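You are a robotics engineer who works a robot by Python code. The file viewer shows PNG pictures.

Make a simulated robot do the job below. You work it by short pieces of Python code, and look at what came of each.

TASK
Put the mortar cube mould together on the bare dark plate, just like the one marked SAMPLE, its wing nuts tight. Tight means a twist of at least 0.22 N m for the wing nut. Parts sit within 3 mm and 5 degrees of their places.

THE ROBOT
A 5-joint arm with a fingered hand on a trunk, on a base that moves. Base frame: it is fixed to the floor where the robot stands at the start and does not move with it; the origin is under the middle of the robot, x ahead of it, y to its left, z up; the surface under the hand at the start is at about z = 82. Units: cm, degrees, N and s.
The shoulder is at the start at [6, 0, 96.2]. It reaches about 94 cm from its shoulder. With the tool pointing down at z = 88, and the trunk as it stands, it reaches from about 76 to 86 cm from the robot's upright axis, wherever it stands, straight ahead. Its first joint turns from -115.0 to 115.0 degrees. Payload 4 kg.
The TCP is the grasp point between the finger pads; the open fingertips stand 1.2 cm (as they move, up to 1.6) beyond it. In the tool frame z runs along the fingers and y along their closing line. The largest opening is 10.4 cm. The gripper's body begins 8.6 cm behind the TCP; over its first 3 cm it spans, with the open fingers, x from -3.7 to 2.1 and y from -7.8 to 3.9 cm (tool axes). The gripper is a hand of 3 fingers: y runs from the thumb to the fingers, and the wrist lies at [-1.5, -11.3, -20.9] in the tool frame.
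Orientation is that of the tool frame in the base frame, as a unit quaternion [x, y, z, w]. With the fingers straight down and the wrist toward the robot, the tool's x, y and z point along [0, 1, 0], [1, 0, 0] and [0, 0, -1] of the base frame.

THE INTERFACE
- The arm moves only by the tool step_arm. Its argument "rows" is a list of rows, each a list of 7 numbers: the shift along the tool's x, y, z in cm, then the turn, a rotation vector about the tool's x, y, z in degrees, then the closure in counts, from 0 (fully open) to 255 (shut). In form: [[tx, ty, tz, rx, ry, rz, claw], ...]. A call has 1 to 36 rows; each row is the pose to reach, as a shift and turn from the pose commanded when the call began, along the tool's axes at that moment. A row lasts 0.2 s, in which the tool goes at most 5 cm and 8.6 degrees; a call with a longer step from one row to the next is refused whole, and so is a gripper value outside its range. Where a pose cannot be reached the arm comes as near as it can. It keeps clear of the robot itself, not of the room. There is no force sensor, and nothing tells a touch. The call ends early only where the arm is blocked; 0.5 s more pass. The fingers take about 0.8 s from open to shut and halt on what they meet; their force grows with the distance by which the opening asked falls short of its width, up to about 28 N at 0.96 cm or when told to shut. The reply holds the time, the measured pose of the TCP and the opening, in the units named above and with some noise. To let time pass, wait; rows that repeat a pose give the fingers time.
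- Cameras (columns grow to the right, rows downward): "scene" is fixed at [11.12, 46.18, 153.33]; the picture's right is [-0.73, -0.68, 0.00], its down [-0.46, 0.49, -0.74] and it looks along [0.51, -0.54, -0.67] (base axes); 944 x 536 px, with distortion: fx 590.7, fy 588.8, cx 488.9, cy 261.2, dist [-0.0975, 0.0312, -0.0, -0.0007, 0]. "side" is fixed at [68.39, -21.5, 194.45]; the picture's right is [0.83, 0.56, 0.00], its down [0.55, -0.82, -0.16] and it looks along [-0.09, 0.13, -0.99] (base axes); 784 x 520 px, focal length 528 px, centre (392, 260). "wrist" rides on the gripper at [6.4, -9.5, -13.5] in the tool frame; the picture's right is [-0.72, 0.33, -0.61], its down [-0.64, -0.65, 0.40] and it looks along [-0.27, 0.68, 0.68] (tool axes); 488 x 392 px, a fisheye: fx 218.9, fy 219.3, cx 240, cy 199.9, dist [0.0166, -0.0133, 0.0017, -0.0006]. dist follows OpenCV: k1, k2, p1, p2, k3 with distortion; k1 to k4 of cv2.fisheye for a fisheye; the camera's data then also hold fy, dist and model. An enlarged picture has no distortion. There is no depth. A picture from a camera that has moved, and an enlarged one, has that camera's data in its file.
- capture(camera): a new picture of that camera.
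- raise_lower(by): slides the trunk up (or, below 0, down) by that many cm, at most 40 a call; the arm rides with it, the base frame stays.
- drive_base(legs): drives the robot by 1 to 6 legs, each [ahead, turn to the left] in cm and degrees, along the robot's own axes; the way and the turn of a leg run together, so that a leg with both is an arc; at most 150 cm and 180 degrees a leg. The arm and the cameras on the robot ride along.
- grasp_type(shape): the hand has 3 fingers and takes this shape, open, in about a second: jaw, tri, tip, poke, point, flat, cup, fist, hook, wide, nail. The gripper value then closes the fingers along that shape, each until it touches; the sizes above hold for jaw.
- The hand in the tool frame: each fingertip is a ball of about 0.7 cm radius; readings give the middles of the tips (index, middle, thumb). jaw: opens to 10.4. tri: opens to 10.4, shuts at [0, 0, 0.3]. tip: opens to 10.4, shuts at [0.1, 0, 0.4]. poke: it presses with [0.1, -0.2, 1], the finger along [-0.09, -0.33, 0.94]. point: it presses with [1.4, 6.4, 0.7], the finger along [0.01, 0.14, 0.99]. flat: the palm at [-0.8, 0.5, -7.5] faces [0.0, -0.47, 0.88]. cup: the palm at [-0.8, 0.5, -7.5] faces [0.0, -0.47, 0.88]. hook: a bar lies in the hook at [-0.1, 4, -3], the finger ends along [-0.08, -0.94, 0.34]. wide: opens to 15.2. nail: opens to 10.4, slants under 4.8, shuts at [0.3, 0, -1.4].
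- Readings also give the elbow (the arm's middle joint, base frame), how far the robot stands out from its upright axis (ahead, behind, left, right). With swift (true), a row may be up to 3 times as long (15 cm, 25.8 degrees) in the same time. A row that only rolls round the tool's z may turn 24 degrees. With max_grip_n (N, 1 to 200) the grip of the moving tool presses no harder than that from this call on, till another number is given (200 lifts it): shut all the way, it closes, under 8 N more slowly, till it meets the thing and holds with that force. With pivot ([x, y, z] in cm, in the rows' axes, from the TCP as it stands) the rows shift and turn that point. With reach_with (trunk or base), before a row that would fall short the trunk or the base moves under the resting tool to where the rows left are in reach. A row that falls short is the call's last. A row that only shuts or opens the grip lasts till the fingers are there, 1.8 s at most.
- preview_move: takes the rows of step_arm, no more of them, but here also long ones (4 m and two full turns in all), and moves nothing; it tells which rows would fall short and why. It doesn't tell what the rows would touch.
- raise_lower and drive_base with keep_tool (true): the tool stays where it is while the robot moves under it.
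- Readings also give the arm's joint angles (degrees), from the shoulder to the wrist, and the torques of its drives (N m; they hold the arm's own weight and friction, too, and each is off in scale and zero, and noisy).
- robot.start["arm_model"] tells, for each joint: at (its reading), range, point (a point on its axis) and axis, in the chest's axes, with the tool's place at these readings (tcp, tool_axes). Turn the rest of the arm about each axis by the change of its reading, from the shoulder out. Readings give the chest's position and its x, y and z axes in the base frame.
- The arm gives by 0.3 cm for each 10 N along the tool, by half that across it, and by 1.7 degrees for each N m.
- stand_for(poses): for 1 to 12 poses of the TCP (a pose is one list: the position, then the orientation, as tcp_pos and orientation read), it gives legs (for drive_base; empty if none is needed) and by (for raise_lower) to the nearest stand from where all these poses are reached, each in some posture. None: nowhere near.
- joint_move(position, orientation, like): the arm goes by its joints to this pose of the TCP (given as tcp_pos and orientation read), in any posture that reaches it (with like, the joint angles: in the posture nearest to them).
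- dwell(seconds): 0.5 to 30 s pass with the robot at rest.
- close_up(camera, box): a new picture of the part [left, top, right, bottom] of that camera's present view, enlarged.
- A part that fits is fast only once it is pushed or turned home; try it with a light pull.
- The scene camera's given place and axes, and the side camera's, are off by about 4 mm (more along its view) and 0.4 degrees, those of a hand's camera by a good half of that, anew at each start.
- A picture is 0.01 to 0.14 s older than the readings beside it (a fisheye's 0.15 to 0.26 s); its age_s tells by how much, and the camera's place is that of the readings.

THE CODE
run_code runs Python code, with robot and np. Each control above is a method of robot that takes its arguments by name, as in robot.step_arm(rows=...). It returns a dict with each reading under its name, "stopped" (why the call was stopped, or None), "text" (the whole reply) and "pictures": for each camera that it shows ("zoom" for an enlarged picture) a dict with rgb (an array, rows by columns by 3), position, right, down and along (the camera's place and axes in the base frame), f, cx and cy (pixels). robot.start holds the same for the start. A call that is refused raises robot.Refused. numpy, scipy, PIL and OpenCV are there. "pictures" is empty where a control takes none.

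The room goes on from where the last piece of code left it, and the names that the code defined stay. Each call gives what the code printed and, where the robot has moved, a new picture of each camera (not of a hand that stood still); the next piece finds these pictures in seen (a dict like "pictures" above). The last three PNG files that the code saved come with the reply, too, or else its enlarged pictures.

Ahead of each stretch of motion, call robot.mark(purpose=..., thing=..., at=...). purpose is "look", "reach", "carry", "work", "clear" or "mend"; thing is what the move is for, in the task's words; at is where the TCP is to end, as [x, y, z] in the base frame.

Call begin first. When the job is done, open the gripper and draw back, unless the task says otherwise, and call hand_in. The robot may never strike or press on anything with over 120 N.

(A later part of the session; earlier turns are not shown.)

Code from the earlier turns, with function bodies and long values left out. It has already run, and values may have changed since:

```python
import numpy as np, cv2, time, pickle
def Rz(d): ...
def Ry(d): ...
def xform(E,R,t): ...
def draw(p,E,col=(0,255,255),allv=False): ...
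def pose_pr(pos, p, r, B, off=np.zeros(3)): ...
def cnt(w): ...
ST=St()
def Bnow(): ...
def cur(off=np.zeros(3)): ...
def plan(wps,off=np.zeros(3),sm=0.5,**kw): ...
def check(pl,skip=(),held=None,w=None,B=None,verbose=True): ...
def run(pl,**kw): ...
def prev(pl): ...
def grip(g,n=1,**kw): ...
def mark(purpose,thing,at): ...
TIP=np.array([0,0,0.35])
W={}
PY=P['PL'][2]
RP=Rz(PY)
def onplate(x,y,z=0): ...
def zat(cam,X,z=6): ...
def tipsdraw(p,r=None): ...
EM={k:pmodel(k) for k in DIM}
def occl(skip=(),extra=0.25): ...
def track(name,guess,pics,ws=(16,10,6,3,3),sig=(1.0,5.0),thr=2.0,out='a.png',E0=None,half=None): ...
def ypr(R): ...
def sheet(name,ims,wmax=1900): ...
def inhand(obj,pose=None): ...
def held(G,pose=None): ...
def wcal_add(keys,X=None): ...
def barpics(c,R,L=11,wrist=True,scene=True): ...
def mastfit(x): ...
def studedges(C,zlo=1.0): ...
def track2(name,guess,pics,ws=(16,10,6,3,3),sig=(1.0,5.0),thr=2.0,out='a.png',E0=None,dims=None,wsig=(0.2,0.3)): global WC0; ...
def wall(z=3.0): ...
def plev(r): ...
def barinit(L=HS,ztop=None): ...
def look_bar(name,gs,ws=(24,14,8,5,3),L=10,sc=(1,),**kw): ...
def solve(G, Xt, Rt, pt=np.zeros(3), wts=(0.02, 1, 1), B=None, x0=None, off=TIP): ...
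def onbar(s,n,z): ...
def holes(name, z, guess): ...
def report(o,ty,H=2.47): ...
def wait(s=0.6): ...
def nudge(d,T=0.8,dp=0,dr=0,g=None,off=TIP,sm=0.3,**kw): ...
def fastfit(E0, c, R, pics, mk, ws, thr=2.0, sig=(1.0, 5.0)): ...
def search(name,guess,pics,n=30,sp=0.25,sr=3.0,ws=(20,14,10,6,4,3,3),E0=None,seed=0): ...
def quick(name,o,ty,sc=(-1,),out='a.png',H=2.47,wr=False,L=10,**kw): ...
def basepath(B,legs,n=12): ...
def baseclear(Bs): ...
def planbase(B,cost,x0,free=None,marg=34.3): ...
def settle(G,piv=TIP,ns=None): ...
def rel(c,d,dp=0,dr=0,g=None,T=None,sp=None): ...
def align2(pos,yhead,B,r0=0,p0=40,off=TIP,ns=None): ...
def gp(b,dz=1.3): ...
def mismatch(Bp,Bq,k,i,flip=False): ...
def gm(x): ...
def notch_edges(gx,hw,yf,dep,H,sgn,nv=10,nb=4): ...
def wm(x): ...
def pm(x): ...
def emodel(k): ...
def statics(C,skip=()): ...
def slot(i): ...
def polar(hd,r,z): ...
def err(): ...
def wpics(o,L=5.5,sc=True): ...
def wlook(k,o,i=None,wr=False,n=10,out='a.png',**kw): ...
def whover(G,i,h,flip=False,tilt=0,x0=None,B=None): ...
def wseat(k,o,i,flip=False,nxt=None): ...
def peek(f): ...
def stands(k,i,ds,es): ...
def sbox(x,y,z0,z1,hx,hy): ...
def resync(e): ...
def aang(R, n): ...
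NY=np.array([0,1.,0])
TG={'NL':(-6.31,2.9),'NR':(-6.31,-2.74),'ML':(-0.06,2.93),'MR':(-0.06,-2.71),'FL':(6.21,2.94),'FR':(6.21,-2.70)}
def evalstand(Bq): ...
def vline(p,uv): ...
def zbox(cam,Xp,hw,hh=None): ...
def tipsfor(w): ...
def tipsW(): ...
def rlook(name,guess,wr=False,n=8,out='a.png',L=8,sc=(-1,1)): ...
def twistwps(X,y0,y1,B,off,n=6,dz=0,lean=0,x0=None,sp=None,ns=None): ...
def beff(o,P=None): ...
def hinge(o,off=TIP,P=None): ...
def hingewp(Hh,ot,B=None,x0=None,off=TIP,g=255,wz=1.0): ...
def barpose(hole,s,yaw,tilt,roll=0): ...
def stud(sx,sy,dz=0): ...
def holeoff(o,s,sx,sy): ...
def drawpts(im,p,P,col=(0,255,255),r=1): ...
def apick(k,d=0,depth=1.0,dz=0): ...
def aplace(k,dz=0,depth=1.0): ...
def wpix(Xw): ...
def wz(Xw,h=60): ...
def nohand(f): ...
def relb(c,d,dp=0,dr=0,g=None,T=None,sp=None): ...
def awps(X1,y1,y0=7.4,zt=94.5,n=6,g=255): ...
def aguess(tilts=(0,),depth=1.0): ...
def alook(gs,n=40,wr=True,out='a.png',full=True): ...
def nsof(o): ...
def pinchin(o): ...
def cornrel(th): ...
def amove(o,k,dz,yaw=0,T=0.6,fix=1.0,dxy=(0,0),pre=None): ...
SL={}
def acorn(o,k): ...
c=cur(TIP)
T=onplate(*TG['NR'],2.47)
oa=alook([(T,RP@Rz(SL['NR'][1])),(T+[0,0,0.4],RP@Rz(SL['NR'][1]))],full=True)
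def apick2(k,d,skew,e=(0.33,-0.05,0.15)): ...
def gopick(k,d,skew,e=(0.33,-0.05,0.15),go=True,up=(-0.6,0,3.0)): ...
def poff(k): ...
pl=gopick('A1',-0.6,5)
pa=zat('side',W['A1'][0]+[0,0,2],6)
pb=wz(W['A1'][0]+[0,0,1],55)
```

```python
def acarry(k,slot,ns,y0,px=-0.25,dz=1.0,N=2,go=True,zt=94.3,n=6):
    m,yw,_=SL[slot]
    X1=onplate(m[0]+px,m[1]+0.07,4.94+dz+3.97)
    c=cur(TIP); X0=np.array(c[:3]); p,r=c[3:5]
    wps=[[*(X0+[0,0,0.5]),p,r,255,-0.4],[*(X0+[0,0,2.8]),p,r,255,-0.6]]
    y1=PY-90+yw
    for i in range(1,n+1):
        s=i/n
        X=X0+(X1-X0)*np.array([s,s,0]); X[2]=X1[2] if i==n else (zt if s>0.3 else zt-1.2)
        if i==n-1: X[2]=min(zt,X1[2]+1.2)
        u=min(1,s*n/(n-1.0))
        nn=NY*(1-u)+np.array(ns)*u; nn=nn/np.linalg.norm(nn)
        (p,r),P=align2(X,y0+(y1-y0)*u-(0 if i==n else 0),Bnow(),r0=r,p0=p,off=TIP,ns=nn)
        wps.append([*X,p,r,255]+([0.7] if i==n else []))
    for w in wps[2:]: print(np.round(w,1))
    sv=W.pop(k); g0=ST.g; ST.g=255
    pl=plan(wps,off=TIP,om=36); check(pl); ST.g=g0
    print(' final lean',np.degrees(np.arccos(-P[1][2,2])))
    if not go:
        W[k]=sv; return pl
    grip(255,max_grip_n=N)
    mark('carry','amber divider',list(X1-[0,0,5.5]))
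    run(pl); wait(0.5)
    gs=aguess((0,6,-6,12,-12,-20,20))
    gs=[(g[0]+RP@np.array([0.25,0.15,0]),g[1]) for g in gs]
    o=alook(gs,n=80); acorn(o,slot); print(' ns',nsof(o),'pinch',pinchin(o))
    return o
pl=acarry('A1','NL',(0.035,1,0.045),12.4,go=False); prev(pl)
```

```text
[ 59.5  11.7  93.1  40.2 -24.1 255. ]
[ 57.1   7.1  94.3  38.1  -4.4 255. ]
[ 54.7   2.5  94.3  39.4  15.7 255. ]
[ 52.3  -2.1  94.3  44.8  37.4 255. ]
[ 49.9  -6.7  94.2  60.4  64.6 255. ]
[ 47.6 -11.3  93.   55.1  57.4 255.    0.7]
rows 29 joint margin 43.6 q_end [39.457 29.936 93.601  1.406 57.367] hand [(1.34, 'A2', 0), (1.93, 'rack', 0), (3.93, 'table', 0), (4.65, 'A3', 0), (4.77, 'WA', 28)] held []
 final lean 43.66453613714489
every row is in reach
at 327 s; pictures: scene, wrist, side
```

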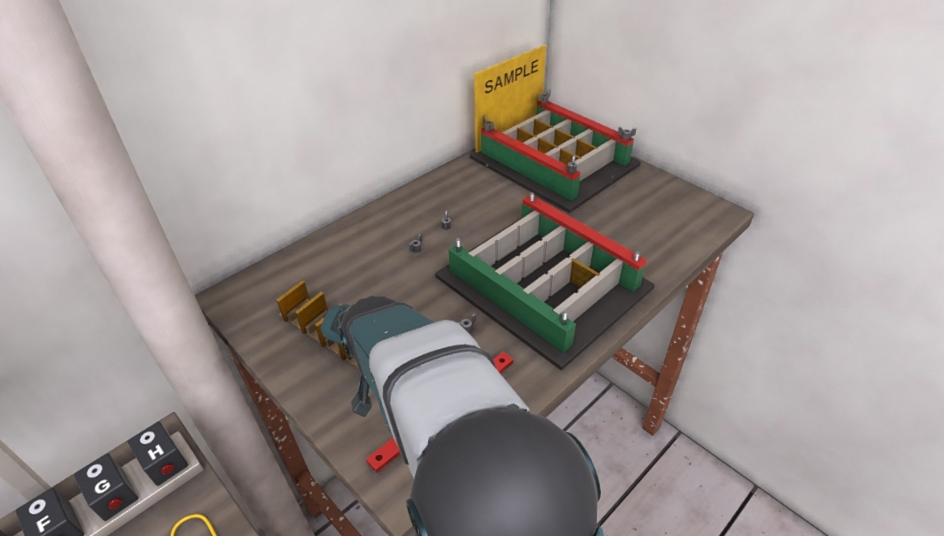

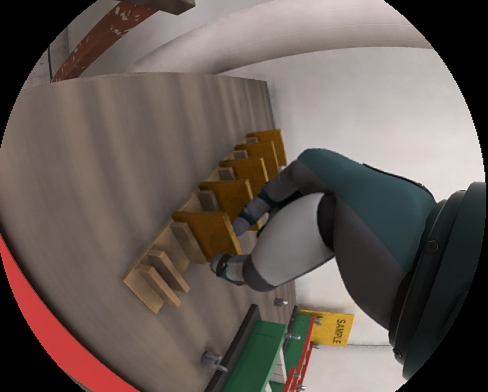

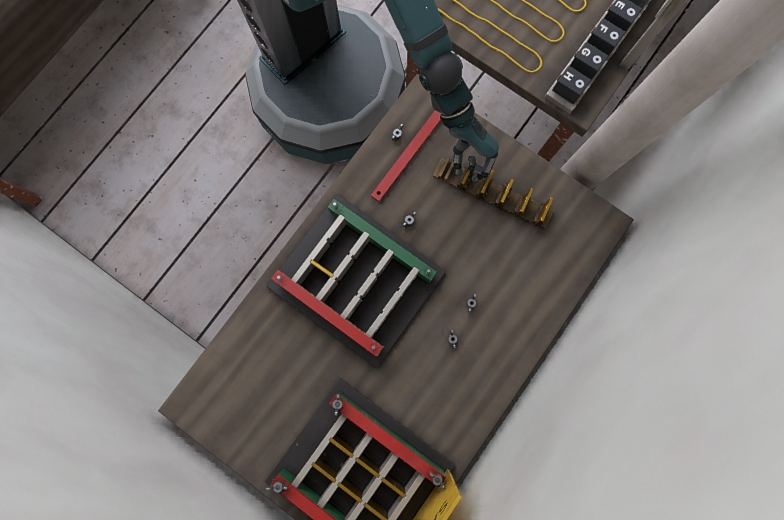

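```python
from scipy.optimize import brentq
def phoriz(r,nn):
    f=lambda p:(pose_pr(np.array([55,0,90.]),p,r,Bnow(),TIP)[1]@nn)[2]
    return brentq(f,10,89)
def acarry(k,slot,ns,px=-0.25,dz=1.0,N=2,go=True,zt=94.3,n=6,yaw=0,X1=None):
    m,yw,_=SL[slot]
    X1=onplate(m[0]+px,m[1]+0.07,4.94+dz+3.97)
    c=cur(TIP); X0=np.array(c[:3]); p,r=c[3:5]; r0=r
    ns=np.array(ns,float); ns/=np.linalg.norm(ns)
    (p1,r1),P=align2(X1,PY-90+yw+yaw,Bnow(),r0=55,p0=52,off=TIP,ns=ns)
    wps=[[*(X0+[0,0,0.5]),p,r,255,-0.4],[*(X0+[0,0,2.8]),p,r,255,-0.6]]
    for i in range(1,n):
        s=i/n
        X=X0+(X1-X0)*np.array([s,s,0]); X[2]=(zt if s>0.3 else zt-1.2)
        if i==n-1: X[2]=min(zt,X1[2]+1.2)
        u=min(1,s*n/(n-0.7))
        nn=NY*(1-u)+ns*u; r=r0+(r1-r0)*u
        wps.append([*X,phoriz(r,nn),r,255])
    wps.append([*X1,p1,r1,255,0.7])
    sv=W.pop(k); g0=ST.g; ST.g=255
    pl=plan(wps,off=TIP,om=36); check(pl); ST.g=g0
    print(' p,r',np.round([w[3:5] for w in wps[1:]],1).tolist(),'final lean',np.degrees(np.arccos(-P[1][2,2])))
    if not go:
        W[k]=sv; return pl
    grip(255,max_grip_n=N)
    mark('carry','amber divider',list(X1-[0,0,5.5]))
    run(pl); wait(0.5)
    gs=aguess((0,6,-6,12,-12,-20,20))
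    gs=[(g[0]+RP@np.array([0.25,0.15,0]),g[1]) for g in gs]
    o=alook(gs,n=80); acorn(o,slot); print(' ns',nsof(o),'pinch',pinchin(o))
    return o
oa=acarry('A1','NL',(0.035,1,0.045))
```

```text
rows 27 joint margin 45.2 q_end [39.457 29.936 93.601  1.406 57.368] hand [(1.34, 'A2', 0), (1.93, 'rack', 0), (3.93, 'table', 0), (4.65, 'A3', 0), (4.77, 'WA', 26)] held []
 p,r [[46.8, -45.0], [40.5, -25.7], [38.2, -6.4], [39.0, 13.0], [43.1, 32.3], [51.5, 51.6], [55.1, 57.4]] final lean 43.6645574880764
t 327.9 tcp [61.68 16.57 86.91] err [-0.175  0.074  0.073] [-0.13   0.235  0.339] w 0.48 q [  8.9  30.1  96.4   6.9 -45.4] tq [  0.44 -17.67  -7.83  -0.87   0.11] B [ -4.636  43.862  96.16  -12.996] tips [[0.14, 0.67, 0.38], [-0.81, -0.24, -4.99], [0.01, -1.03, 0.31]]
t 333.7 tcp [ 47.47 -11.26  93.36] err [0.153 0.011 0.127] [-0.298  0.693  0.566] w 0.01 q [39.4 29.9 93.2  2.1 56.5] tq [  0.76 -17.94  -7.69  -1.08   0.01] B [ -4.637  43.862  96.16  -12.996] tips [[0.25, 0.46, 0.39], [-0.77, -0.25, -5.03], [-0.02, -0.81, 0.37]]
t 334.4 tcp [ 47.45 -11.27  93.35] err [0.133 0.001 0.117] [-0.294  0.8    0.564] w 0.01 q [39.4 29.8 93.3  2.1 56.4] tq [  0.43 -18.25  -7.92  -0.96   0.06] B [ -4.637  43.862  96.16  -12.996] tips [[0.25, 0.46, 0.39], [-0.77, -0.25, -5.03], [-0.02, -0.81, 0.37]]
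A c [ 50.113 -11.902  89.007] plate [-3.998  2.472  5.937] ypr [ -2.122 -27.921  -0.565] moved [ 0.219 -0.208 -0.343 -1.766 -4.801  3.237] sd [0.02  0.021 0.035 0.357 0.392 0.446] fit 127 0.71 1571 0.93 wcam [-0.202  0.359  0.22   0.016 -0.03   0.123]
 near corner off [ 3.798 -0.426 -2.473] far corner off [ 3.152 -0.679  0.102] yaw/tilt/lean [ -2.98 -27.92  -0.56]
 ns [ 0.  1. -0.] pinch [-0.432  0.361  4.729]
at 337 s; pictures: scene, wrist, side, a.png
```

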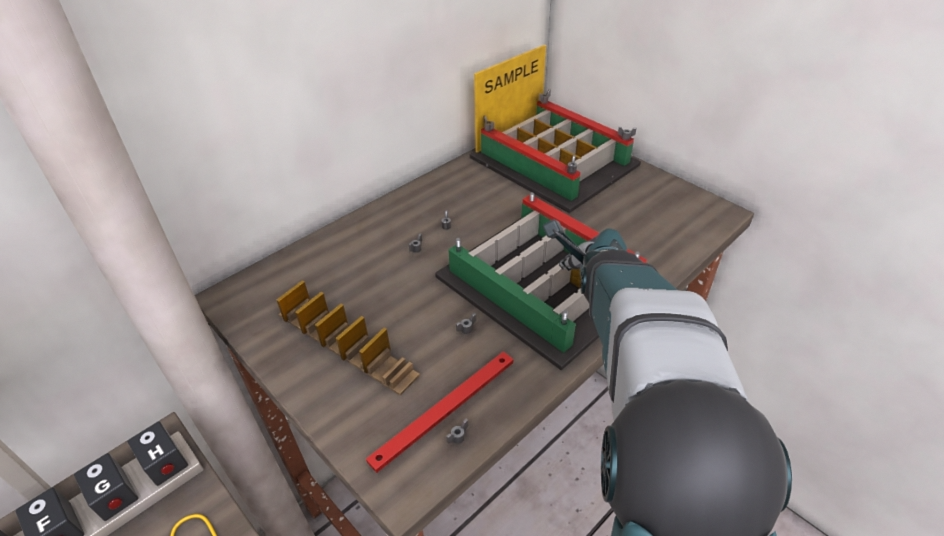

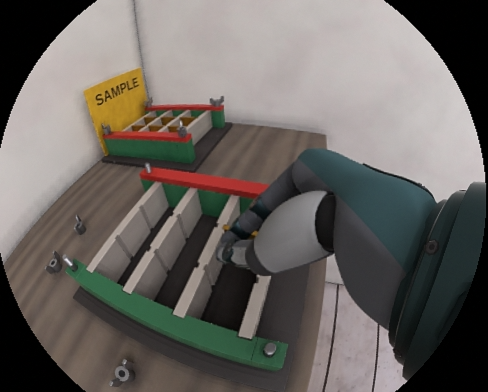

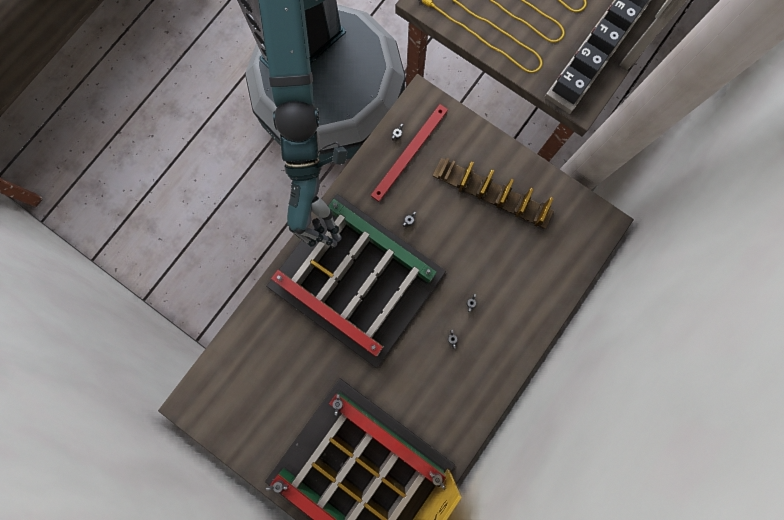

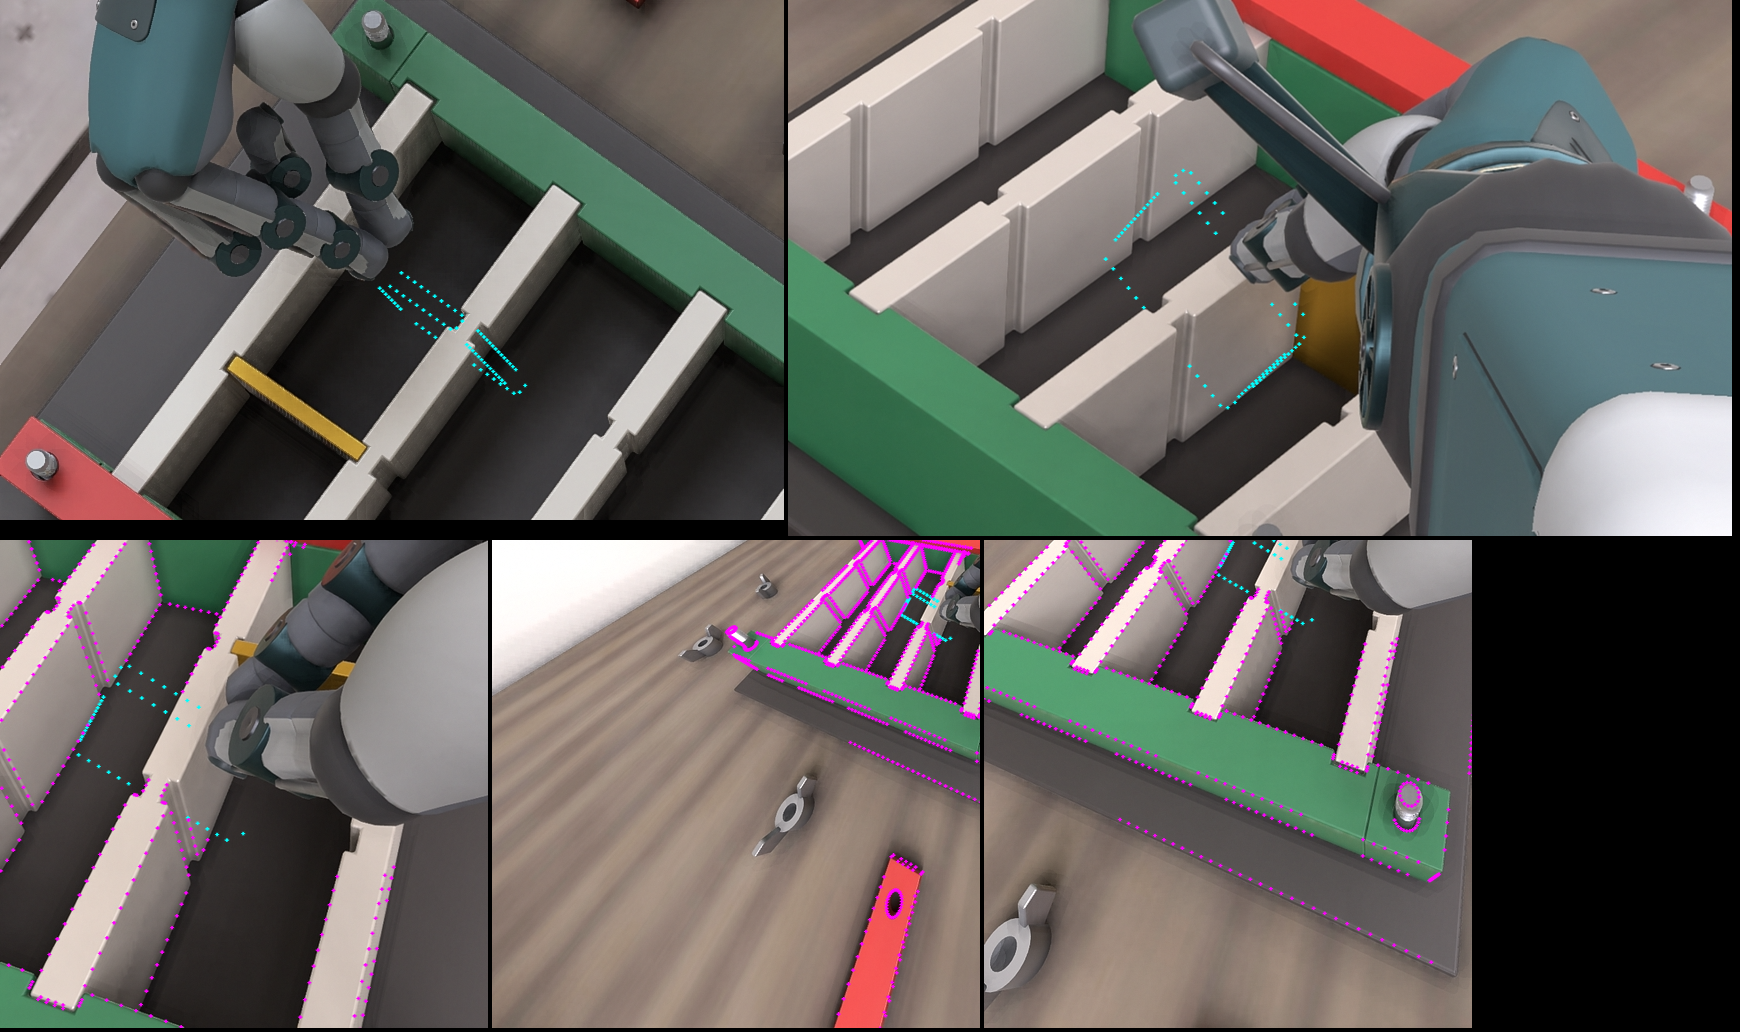

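```python
A1g=(np.array([61.484,16.964,84.928]),Rz(97.667))
pa=zat('side',A1g[0],6); pc=zat('scene',A1g[0],6)
g=search('A',[A1g,(A1g[0]+[0.05,-0.5,0],A1g[1])],[pa,pc],n=40,sp=0.3,sr=2)
g=track2('A',g,[pa,pc],ws=(4,3))
W['A1']=(g[0],g[1],W['A2'][2])
```

```text
A c [61.485 16.669 84.924] plate [ 6.193 31.484  1.854] ypr [102.057  -0.083   0.255] moved [-0.     0.     0.     0.016 -0.01   0.012] sd [0.012 0.009 0.014 0.232 0.254 0.172] fit 148 0.98 12 1.0 wcam [-0.139  0.409  0.22   0.084 -0.064  0.121]
at 340 s; pictures: a.png
```

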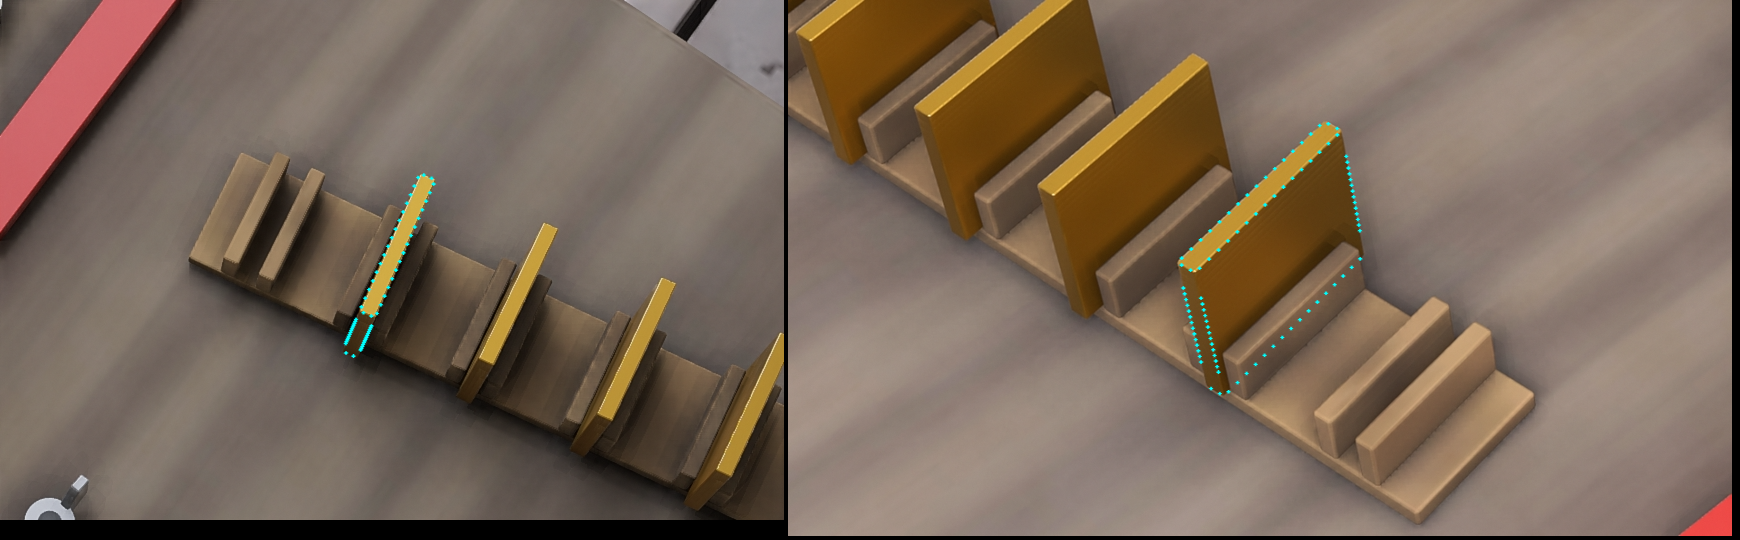

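```python
def gopick(k,d,skew,e=(0.25,-0.05,0.15),go=True,up=(-0.6,0,3.0),high=False,purpose='reach'):
    X,pr,P=apick2(k,d,skew,e)
    c=cur(TIP); g2=cnt(2.2)
    m=(np.array(c[:3])+X)/2
    wps=[] if high else [rel(c,(-0.2,0,1.0),sp=0.5), rel(c,(up[0],0.5,max(up[2],91.5-c[2])))]
    wps+=[[m[0],m[1],94.0,(c[3]+pr[0])/2-6,(c[4]+pr[1])/2,g2],
         [X[0],X[1]-0.8,X[2]+5.0,pr[0],pr[1],g2],[X[0],X[1],X[2]+2.2,pr[0],pr[1],g2,0.6],[*X,pr[0],pr[1],g2,0.3]]
    pl=plan(wps,off=TIP,om=40)
    check(pl); 
    if go:
        mark(purpose,'amber divider',list(X)); run(pl)
        poff(k)
    return pl
pl=gopick('A1',-0.6,2.5,high=True,purpose='mend')
pa=zat('side',W['A1'][0]+[0,0,2],6); pb=wz(W['A1'][0]+[0,0,1],55)
sheet('a.png',[tipsdraw(pa),pb['rgb']])
```

```text
rows 22 joint margin 45.1 q_end [  9.395  31.034  94.116   9.467 -41.98 ] hand [(0.31, 'A2', 21), (0.54, 'A1', 21), (1.88, 'rack', 21), (3.88, 'table', 21), (4.55, 'G1', 3)] held []
t 345.0 tcp [61.71 16.29 86.87] err [-0.098  0.099  0.029] [-0.063  0.559  0.256] w 2.13 q [  9.4  30.8  94.3   9.9 -42.3] tq [  0.6  -17.81  -7.91  -0.75   0.1 ] B [ -4.637  43.863  96.16  -12.996] tips [[0.04, 1.69, 0.38], [-0.94, -0.29, -4.76], [-0.02, -1.93, 0.27]]
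 pinch (reading) in divider frame [-0.555 -0.029  1.657]
at 345 s; pictures: scene, wrist, side, a.png
```

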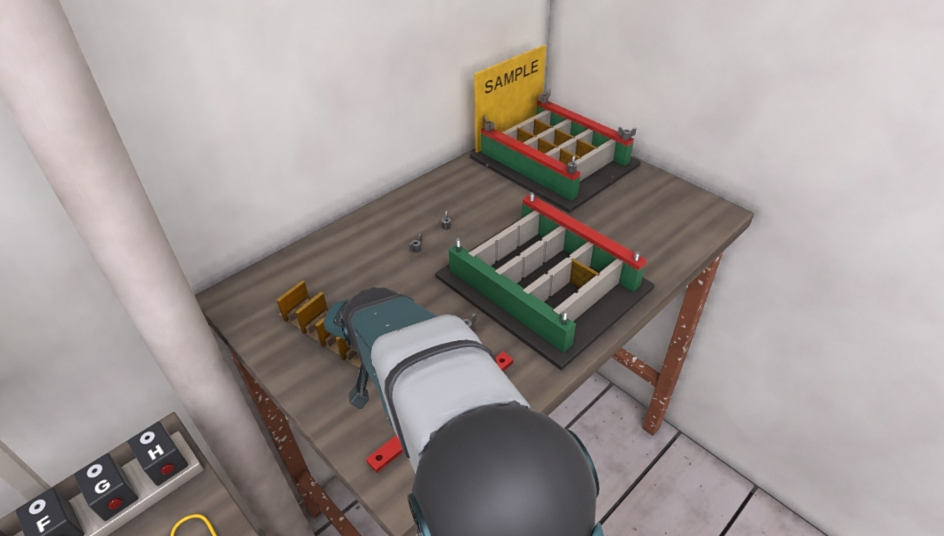

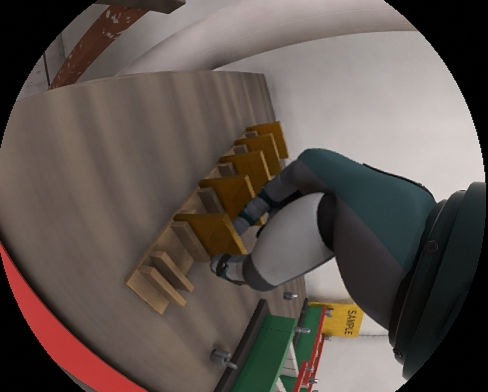

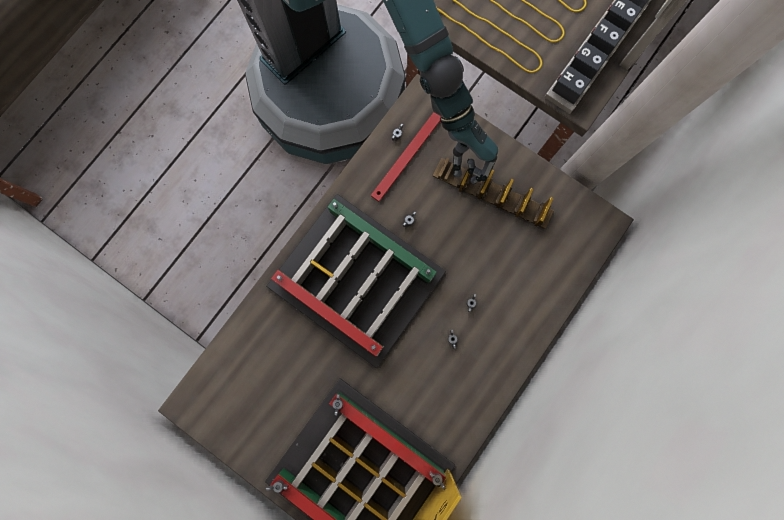

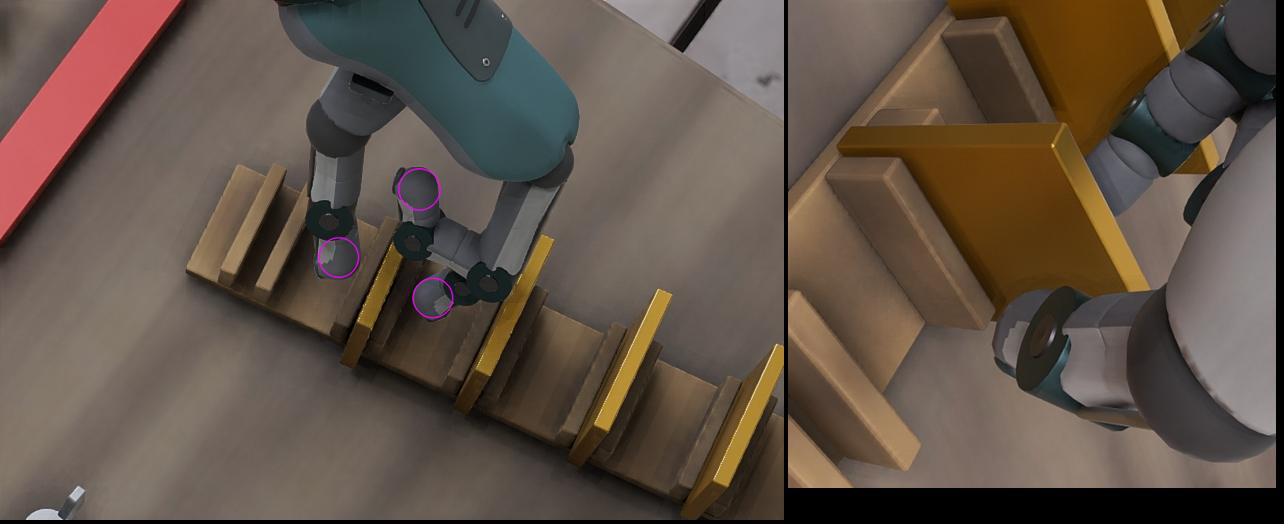

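```python
def alift(k,slot,N=8):
    grip(255,max_grip_n=N)
    mark('carry','amber divider',list(onplate(*TG[slot],4.5)))
    c=cur(TIP)
    run(plan([relb(c,(0,0,0.5),T=0.4),relb(c,(0,0,2.9),T=0.7)],off=TIP))
    A=W.pop(k); X=A[0]+[0,0,2.9]
    pa=zat('side',X,6); pb=wz(X,55)
    g=search('A',[(X,A[1]),(A[0],A[1])],[pa,pb],n=40,sp=0.3,sr=3.0); print(g[0]-A[0],ypr(g[1]),'ns',nsof(g),'pinch',pinchin(g))
    sheet('a.png',[draw(pa,xform(EM['A'],g[1],g[0])),draw(pb,xform(EM['A'],g[1],g[0]))])
    return g,(g[0]-A[0])[2]>2.2
g,ok=alift('A1','NL'); print(ok)
```

```text
t 346.7 tcp [61.7  16.29 86.84] err [-0.108  0.099 -0.001] [-0.063  0.559  0.256] w 0.24 q [  9.4  30.8  94.4   9.9 -42.3] tq [  0.31 -18.57  -7.73  -0.79   0.11] B [ -4.637  43.863  96.16  -12.996] tips [[0.08, 0.77, 0.32], [-0.88, -0.34, -5.14], [-0.01, -0.76, 0.36]]
t 348.8 tcp [61.63 16.16 89.82] err [-0.178 -0.031  0.079] [-0.063  0.559  0.256] w 0.27 q [  9.4  28.6  92.7  13.7 -42.3] tq [  0.53 -18.93  -8.61  -1.02   0.07] B [ -4.637  43.863  96.16  -12.996] tips [[0.2, 0.81, 0.41], [-0.78, -0.17, -5.92], [-0.01, -0.76, 0.36]]
[ 0.154 -0.073  3.153] [100.741   2.163   2.342] ns [0.031 0.999 0.03 ] pinch [-0.646 -0.033  1.335]
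True
at 349 s; pictures: scene, wrist, side, a.png
```

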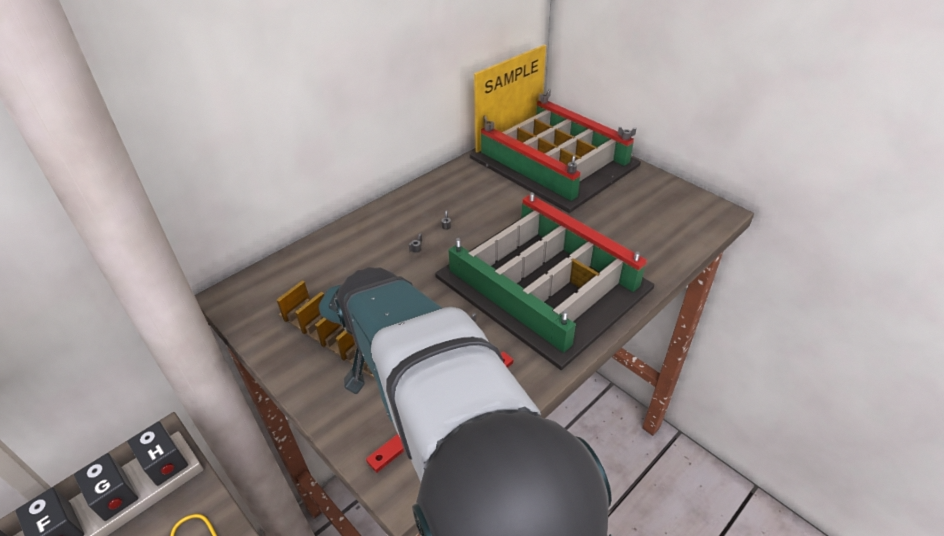

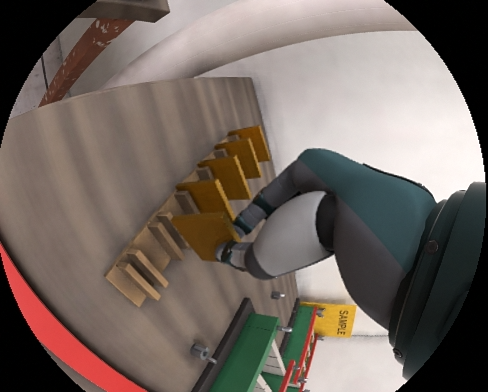

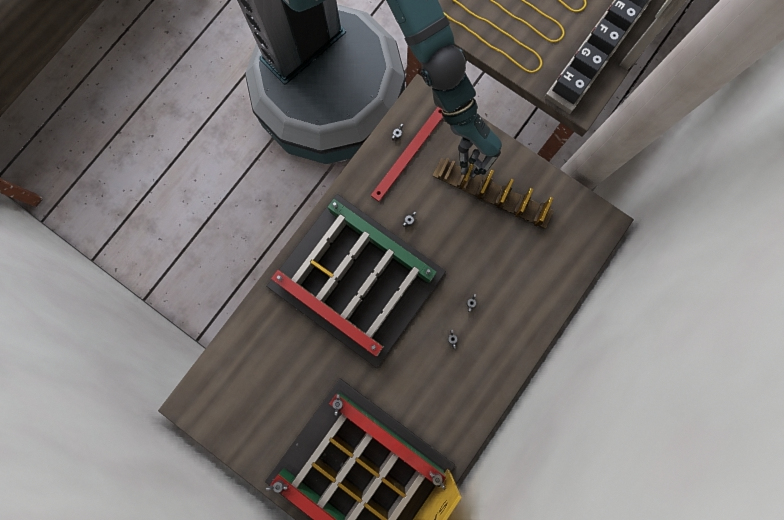

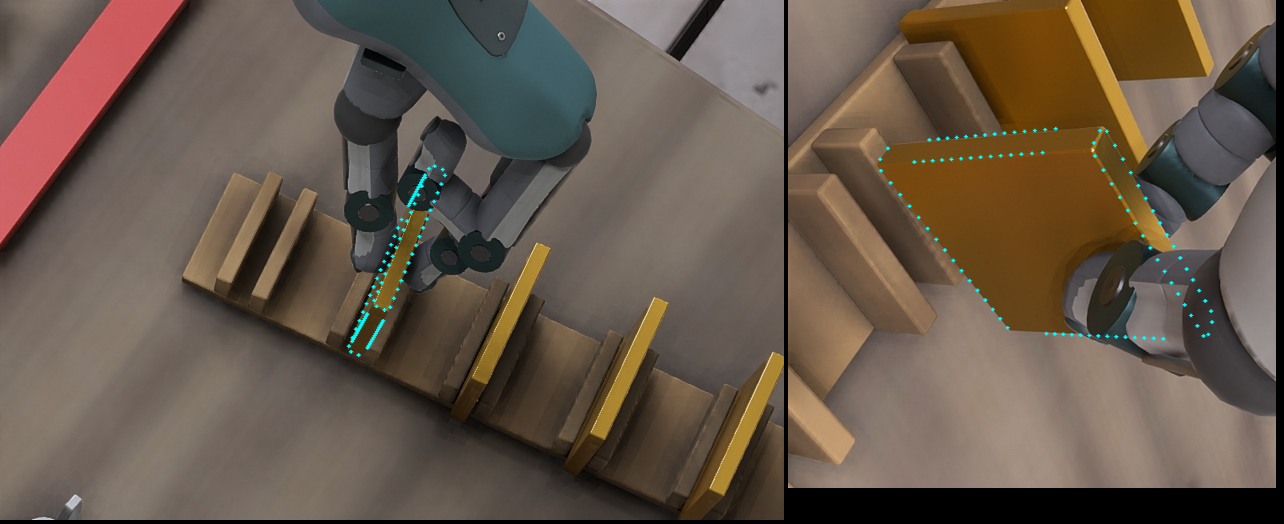

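```python
def acarry(slot,ns,px=-0.25,dz=1.0,N=3,go=True,zt=94.3,n=6,yaw=0,w=0.5):
    m,yw,_=SL[slot]
    X1=onplate(m[0]+px,m[1]+0.07,4.94+dz+3.97)
    c=cur(TIP); X0=np.array(c[:3]); p,r=c[3:5]; r0=r
    ns=np.array(ns,float); ns/=np.linalg.norm(ns)
    (p1,r1),P=align2(X1,PY-90+yw+yaw,Bnow(),r0=55,p0=52,off=TIP,ns=ns)
    wps=[]
    for i in range(1,n):
        s=i/n
        X=X0+(X1-X0)*np.array([s,s,0]); X[2]=(zt if s>0.3 else zt-1.2)
        if i==n-1: X[2]=min(zt,X1[2]+1.2)
        u=min(1,s*n/(n-0.7))
        nn=NY*(1-u)+ns*u; r=r0+(r1-r0)*u
        wps.append([*X,phoriz(r,nn),r,255])
    wps.append([*X1,p1,r1,255,0.7])
    pl=plan(wps,off=TIP,om=36); check(pl)
    print(' p,r',np.round([w_[3:5] for w_ in wps],1).tolist(),'final lean',np.degrees(np.arccos(-P[1][2,2])))
    if not go: return pl
    run(pl,max_grip_n=N); wait(w)
    gs=aguess((0,6,-6,12,-12,-20,20))
    gs=[(g[0]+RP@np.array([0.25,0.15,0]),g[1]) for g in gs]
    o=alook(gs,n=80); acorn(o,slot); print(' ns',nsof(o),'pinch',pinchin(o))
    return o
oa=acarry('NL',(0.055,1,0.07))
```

```text
rows 22 joint margin 44.6 q_end [39.486 29.702 95.82  -2.988 60.583] hand [(3.38, 'A2', 0), (4.78, 'WA', 21), (4.98, 'WC', 21), (5.01, 'rack', 0), (5.23, 'sNL', 20)] held []
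 p,r [[40.1, -22.6], [38.6, -3.3], [40.1, 16.1], [44.8, 35.4], [53.7, 54.8], [57.5, 60.6]] final lean 47.26155443495134
t 353.6 tcp [ 47.41 -11.24  93.36] err [0.107 0.022 0.142] [-0.306  0.391  0.232] w 0.23 q [39.4 29.5 95.7 -2.8 60.2] tq [  0.72 -18.82  -8.67  -1.29   0.06] B [ -4.637  43.863  96.16  -12.997] tips [[0.09, 0.92, 0.36], [-0.81, -0.31, -5.37], [0.15, -0.9, 0.31]]
t 354.1 tcp [ 47.38 -11.24  93.36] err [0.077 0.022 0.142] [-0.306  0.391  0.232] w 0.18 q [39.5 29.5 95.7 -2.8 60.1] tq [  0.24 -19.28  -8.38  -1.22   0.09] B [ -4.637  43.863  96.16  -12.997] tips [[0.09, 0.92, 0.36], [-0.81, -0.31, -5.37], [-0.09, -0.89, 0.21]]
A c [ 47.882 -11.484  91.121] plate [-6.245  2.798  8.051] ypr [-1.058  2.784 -0.141] moved [-0.007  0.011 -0.232  0.036  0.493  0.009] sd [0.011 0.007 0.014 0.151 0.308 0.138] fit 214 0.98 1682 0.92 wcam [-0.174  0.203  0.222 -0.034 -0.092  0.072]
 near corner off [-0.036 -0.019  0.777] far corner off [-0.045 -0.203  0.51 ] yaw/tilt/lean [-1.91  2.78 -0.14]
 ns [0.034 0.998 0.044] pinch [-0.424  0.167  1.841]
at 354 s; pictures: scene, wrist, side, a.png
```

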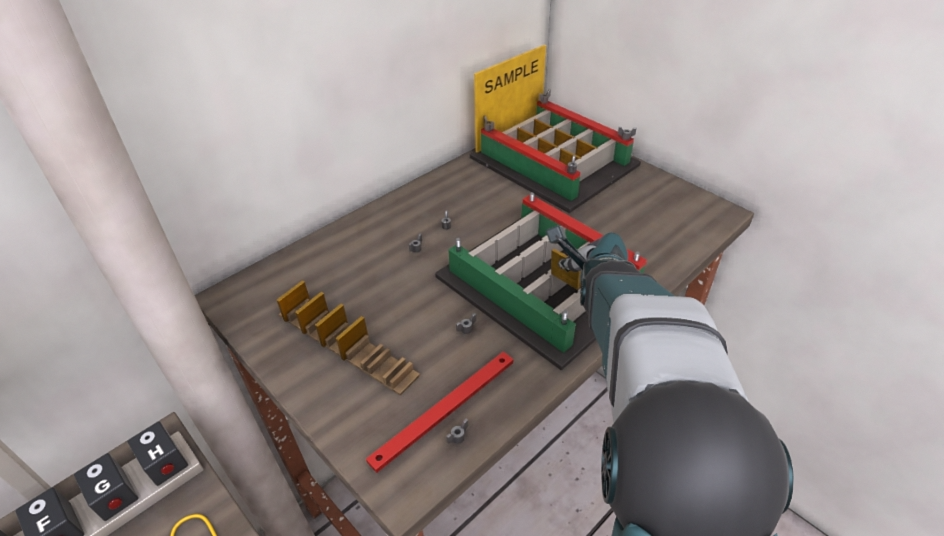

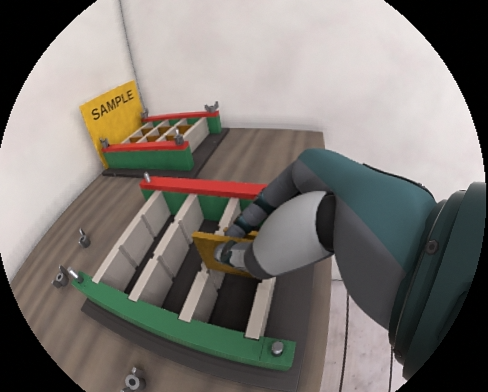

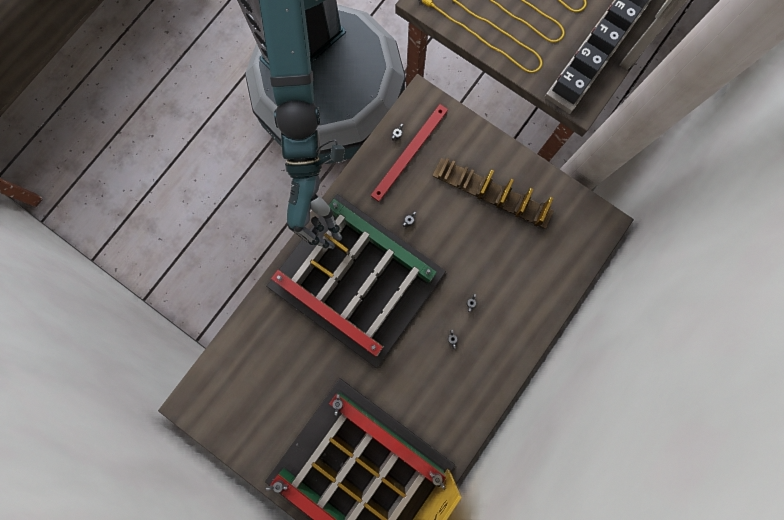

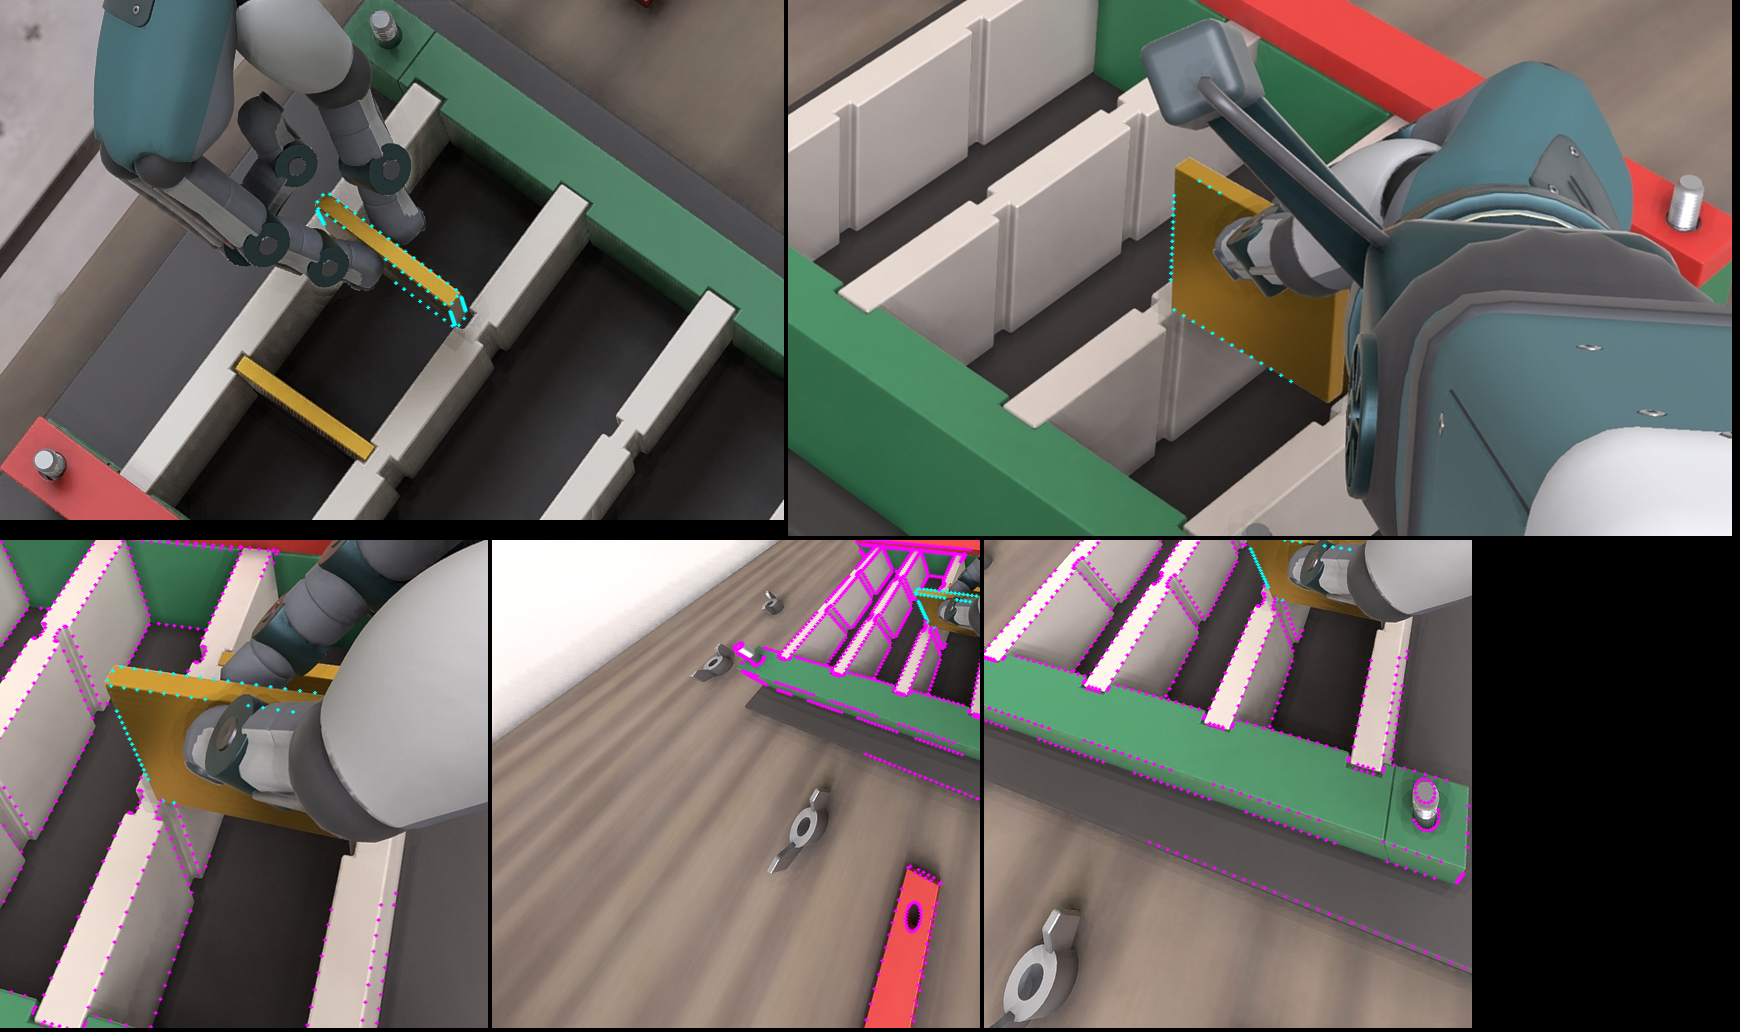

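```python
def ains(o,slot,creep=1.0,dz0=None,depth=0.75,N=8,dy=0,yaw=0,dx=0):
    yw=SL[slot][1]+yaw
    wp,h=amove(o,slot,0.5,yaw=yw)
    th=ypr((RP@Rz(yw)).T@h[1])[1]+creep          # tilt expected at entry
    t=np.tan(np.radians(th)); e=abs(2.75*np.sin(np.radians(th)))
    dz0=e+0.2
    lever=2.47+pinchin(o)[2]
    x0=dz0*t+lever*np.radians(creep)+dx
    wp,h=amove(o,slot,dz0,yaw=yw,dxy=(x0,dy),T=0.6)
    D=dz0+e+depth-0.25
    wp2=list(wp); wp2[:3]=np.array(wp[:3])+RP@np.array([-D*t,0,-D]); wp2[6]=-0.9
    print(' tilt at entry',round(th,1),'down',round(D,2))
    pl=plan([wp,wp2],off=TIP,sm=0.2); check(pl)
    run(pl,max_grip_n=N); wait(0.5)
    Rg=RP@Rz(yw)@Ry(th); c1=h[0]+RP@np.array([-D*t,0,-D])
    o=alook([(c1,Rg),(c1+[0,0,0.5],RP@Rz(yw)),(c1+[0,0,0.4],RP@Rz(yw)@Ry(th+6)),(c1+[0,0,0.4],RP@Rz(yw)@Ry(th-8))],n=60)
    acorn(o,slot); print(' ns',nsof(o),'pinch',pinchin(o))
    return o
oa=ains(oa,'NL',creep=1.2,dy=-0.04)
```

```text
move [ 0.317  0.098 -0.139] dp,dr -2.53 -3.36 -> ypr [1.1  6.55 0.  ]
 move [ 0.485  0.058 -0.068] dp,dr -2.53 -3.36 -> ypr [1.19 6.55 0.  ]
 tilt at entry 7.8 down 1.44
rows 9 joint margin 47.8 q_end [39.247 31.403 93.841 -0.181 57.218] hand [(3.56, 'WC', 8), (3.61, 'WA', 8), (4.42, 'sNL', 8), (4.77, 'G1', 8)] held []
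t 356.2 tcp [ 47.68 -11.07  91.92] err [0.071 0.156 0.196] [-0.078  0.151  0.252] w 0.47 q [39.2 31.1 93.9  0.  56.8] tq [  0.51 -18.79  -8.62  -1.18   0.13] B [ -4.637  43.863  96.16  -12.997] tips [[0.14, 0.85, 0.39], [-0.73, -0.17, -5.83], [0.03, -0.88, 0.28]]
t 356.7 tcp [ 47.67 -11.07  91.91] err [0.061 0.156 0.186] [-0.078  0.151  0.252] w 0.47 q [39.2 31.1 93.9  0.1 56.8] tq [  0.62 -18.86  -8.24  -1.08   0.06] B [ -4.638  43.864  96.16  -12.996] tips [[0.14, 0.85, 0.39], [-0.73, -0.17, -5.83], [0.16, -0.87, 0.29]]
A c [ 48.003 -11.37   89.744] plate [-6.129  2.917  6.674] ypr [ 1.902  6.181 -0.818] moved [ 0.006 -0.003 -0.01  -0.048 -0.07  -0.004] sd [0.008 0.007 0.013 0.138 0.267 0.164] fit 206 0.92 1442 0.92 wcam [-0.257  0.308  0.231 -0.02  -0.038  0.091]
 near corner off [-0.051 -0.082 -0.426] far corner off [-0.084  0.018 -1.018] yaw/tilt/lean [ 1.05  6.18 -0.82]
 ns [0.055 0.997 0.044] pinch [-0.34   0.098  1.702]
at 357 s; pictures: scene, wrist, side, a.png
```

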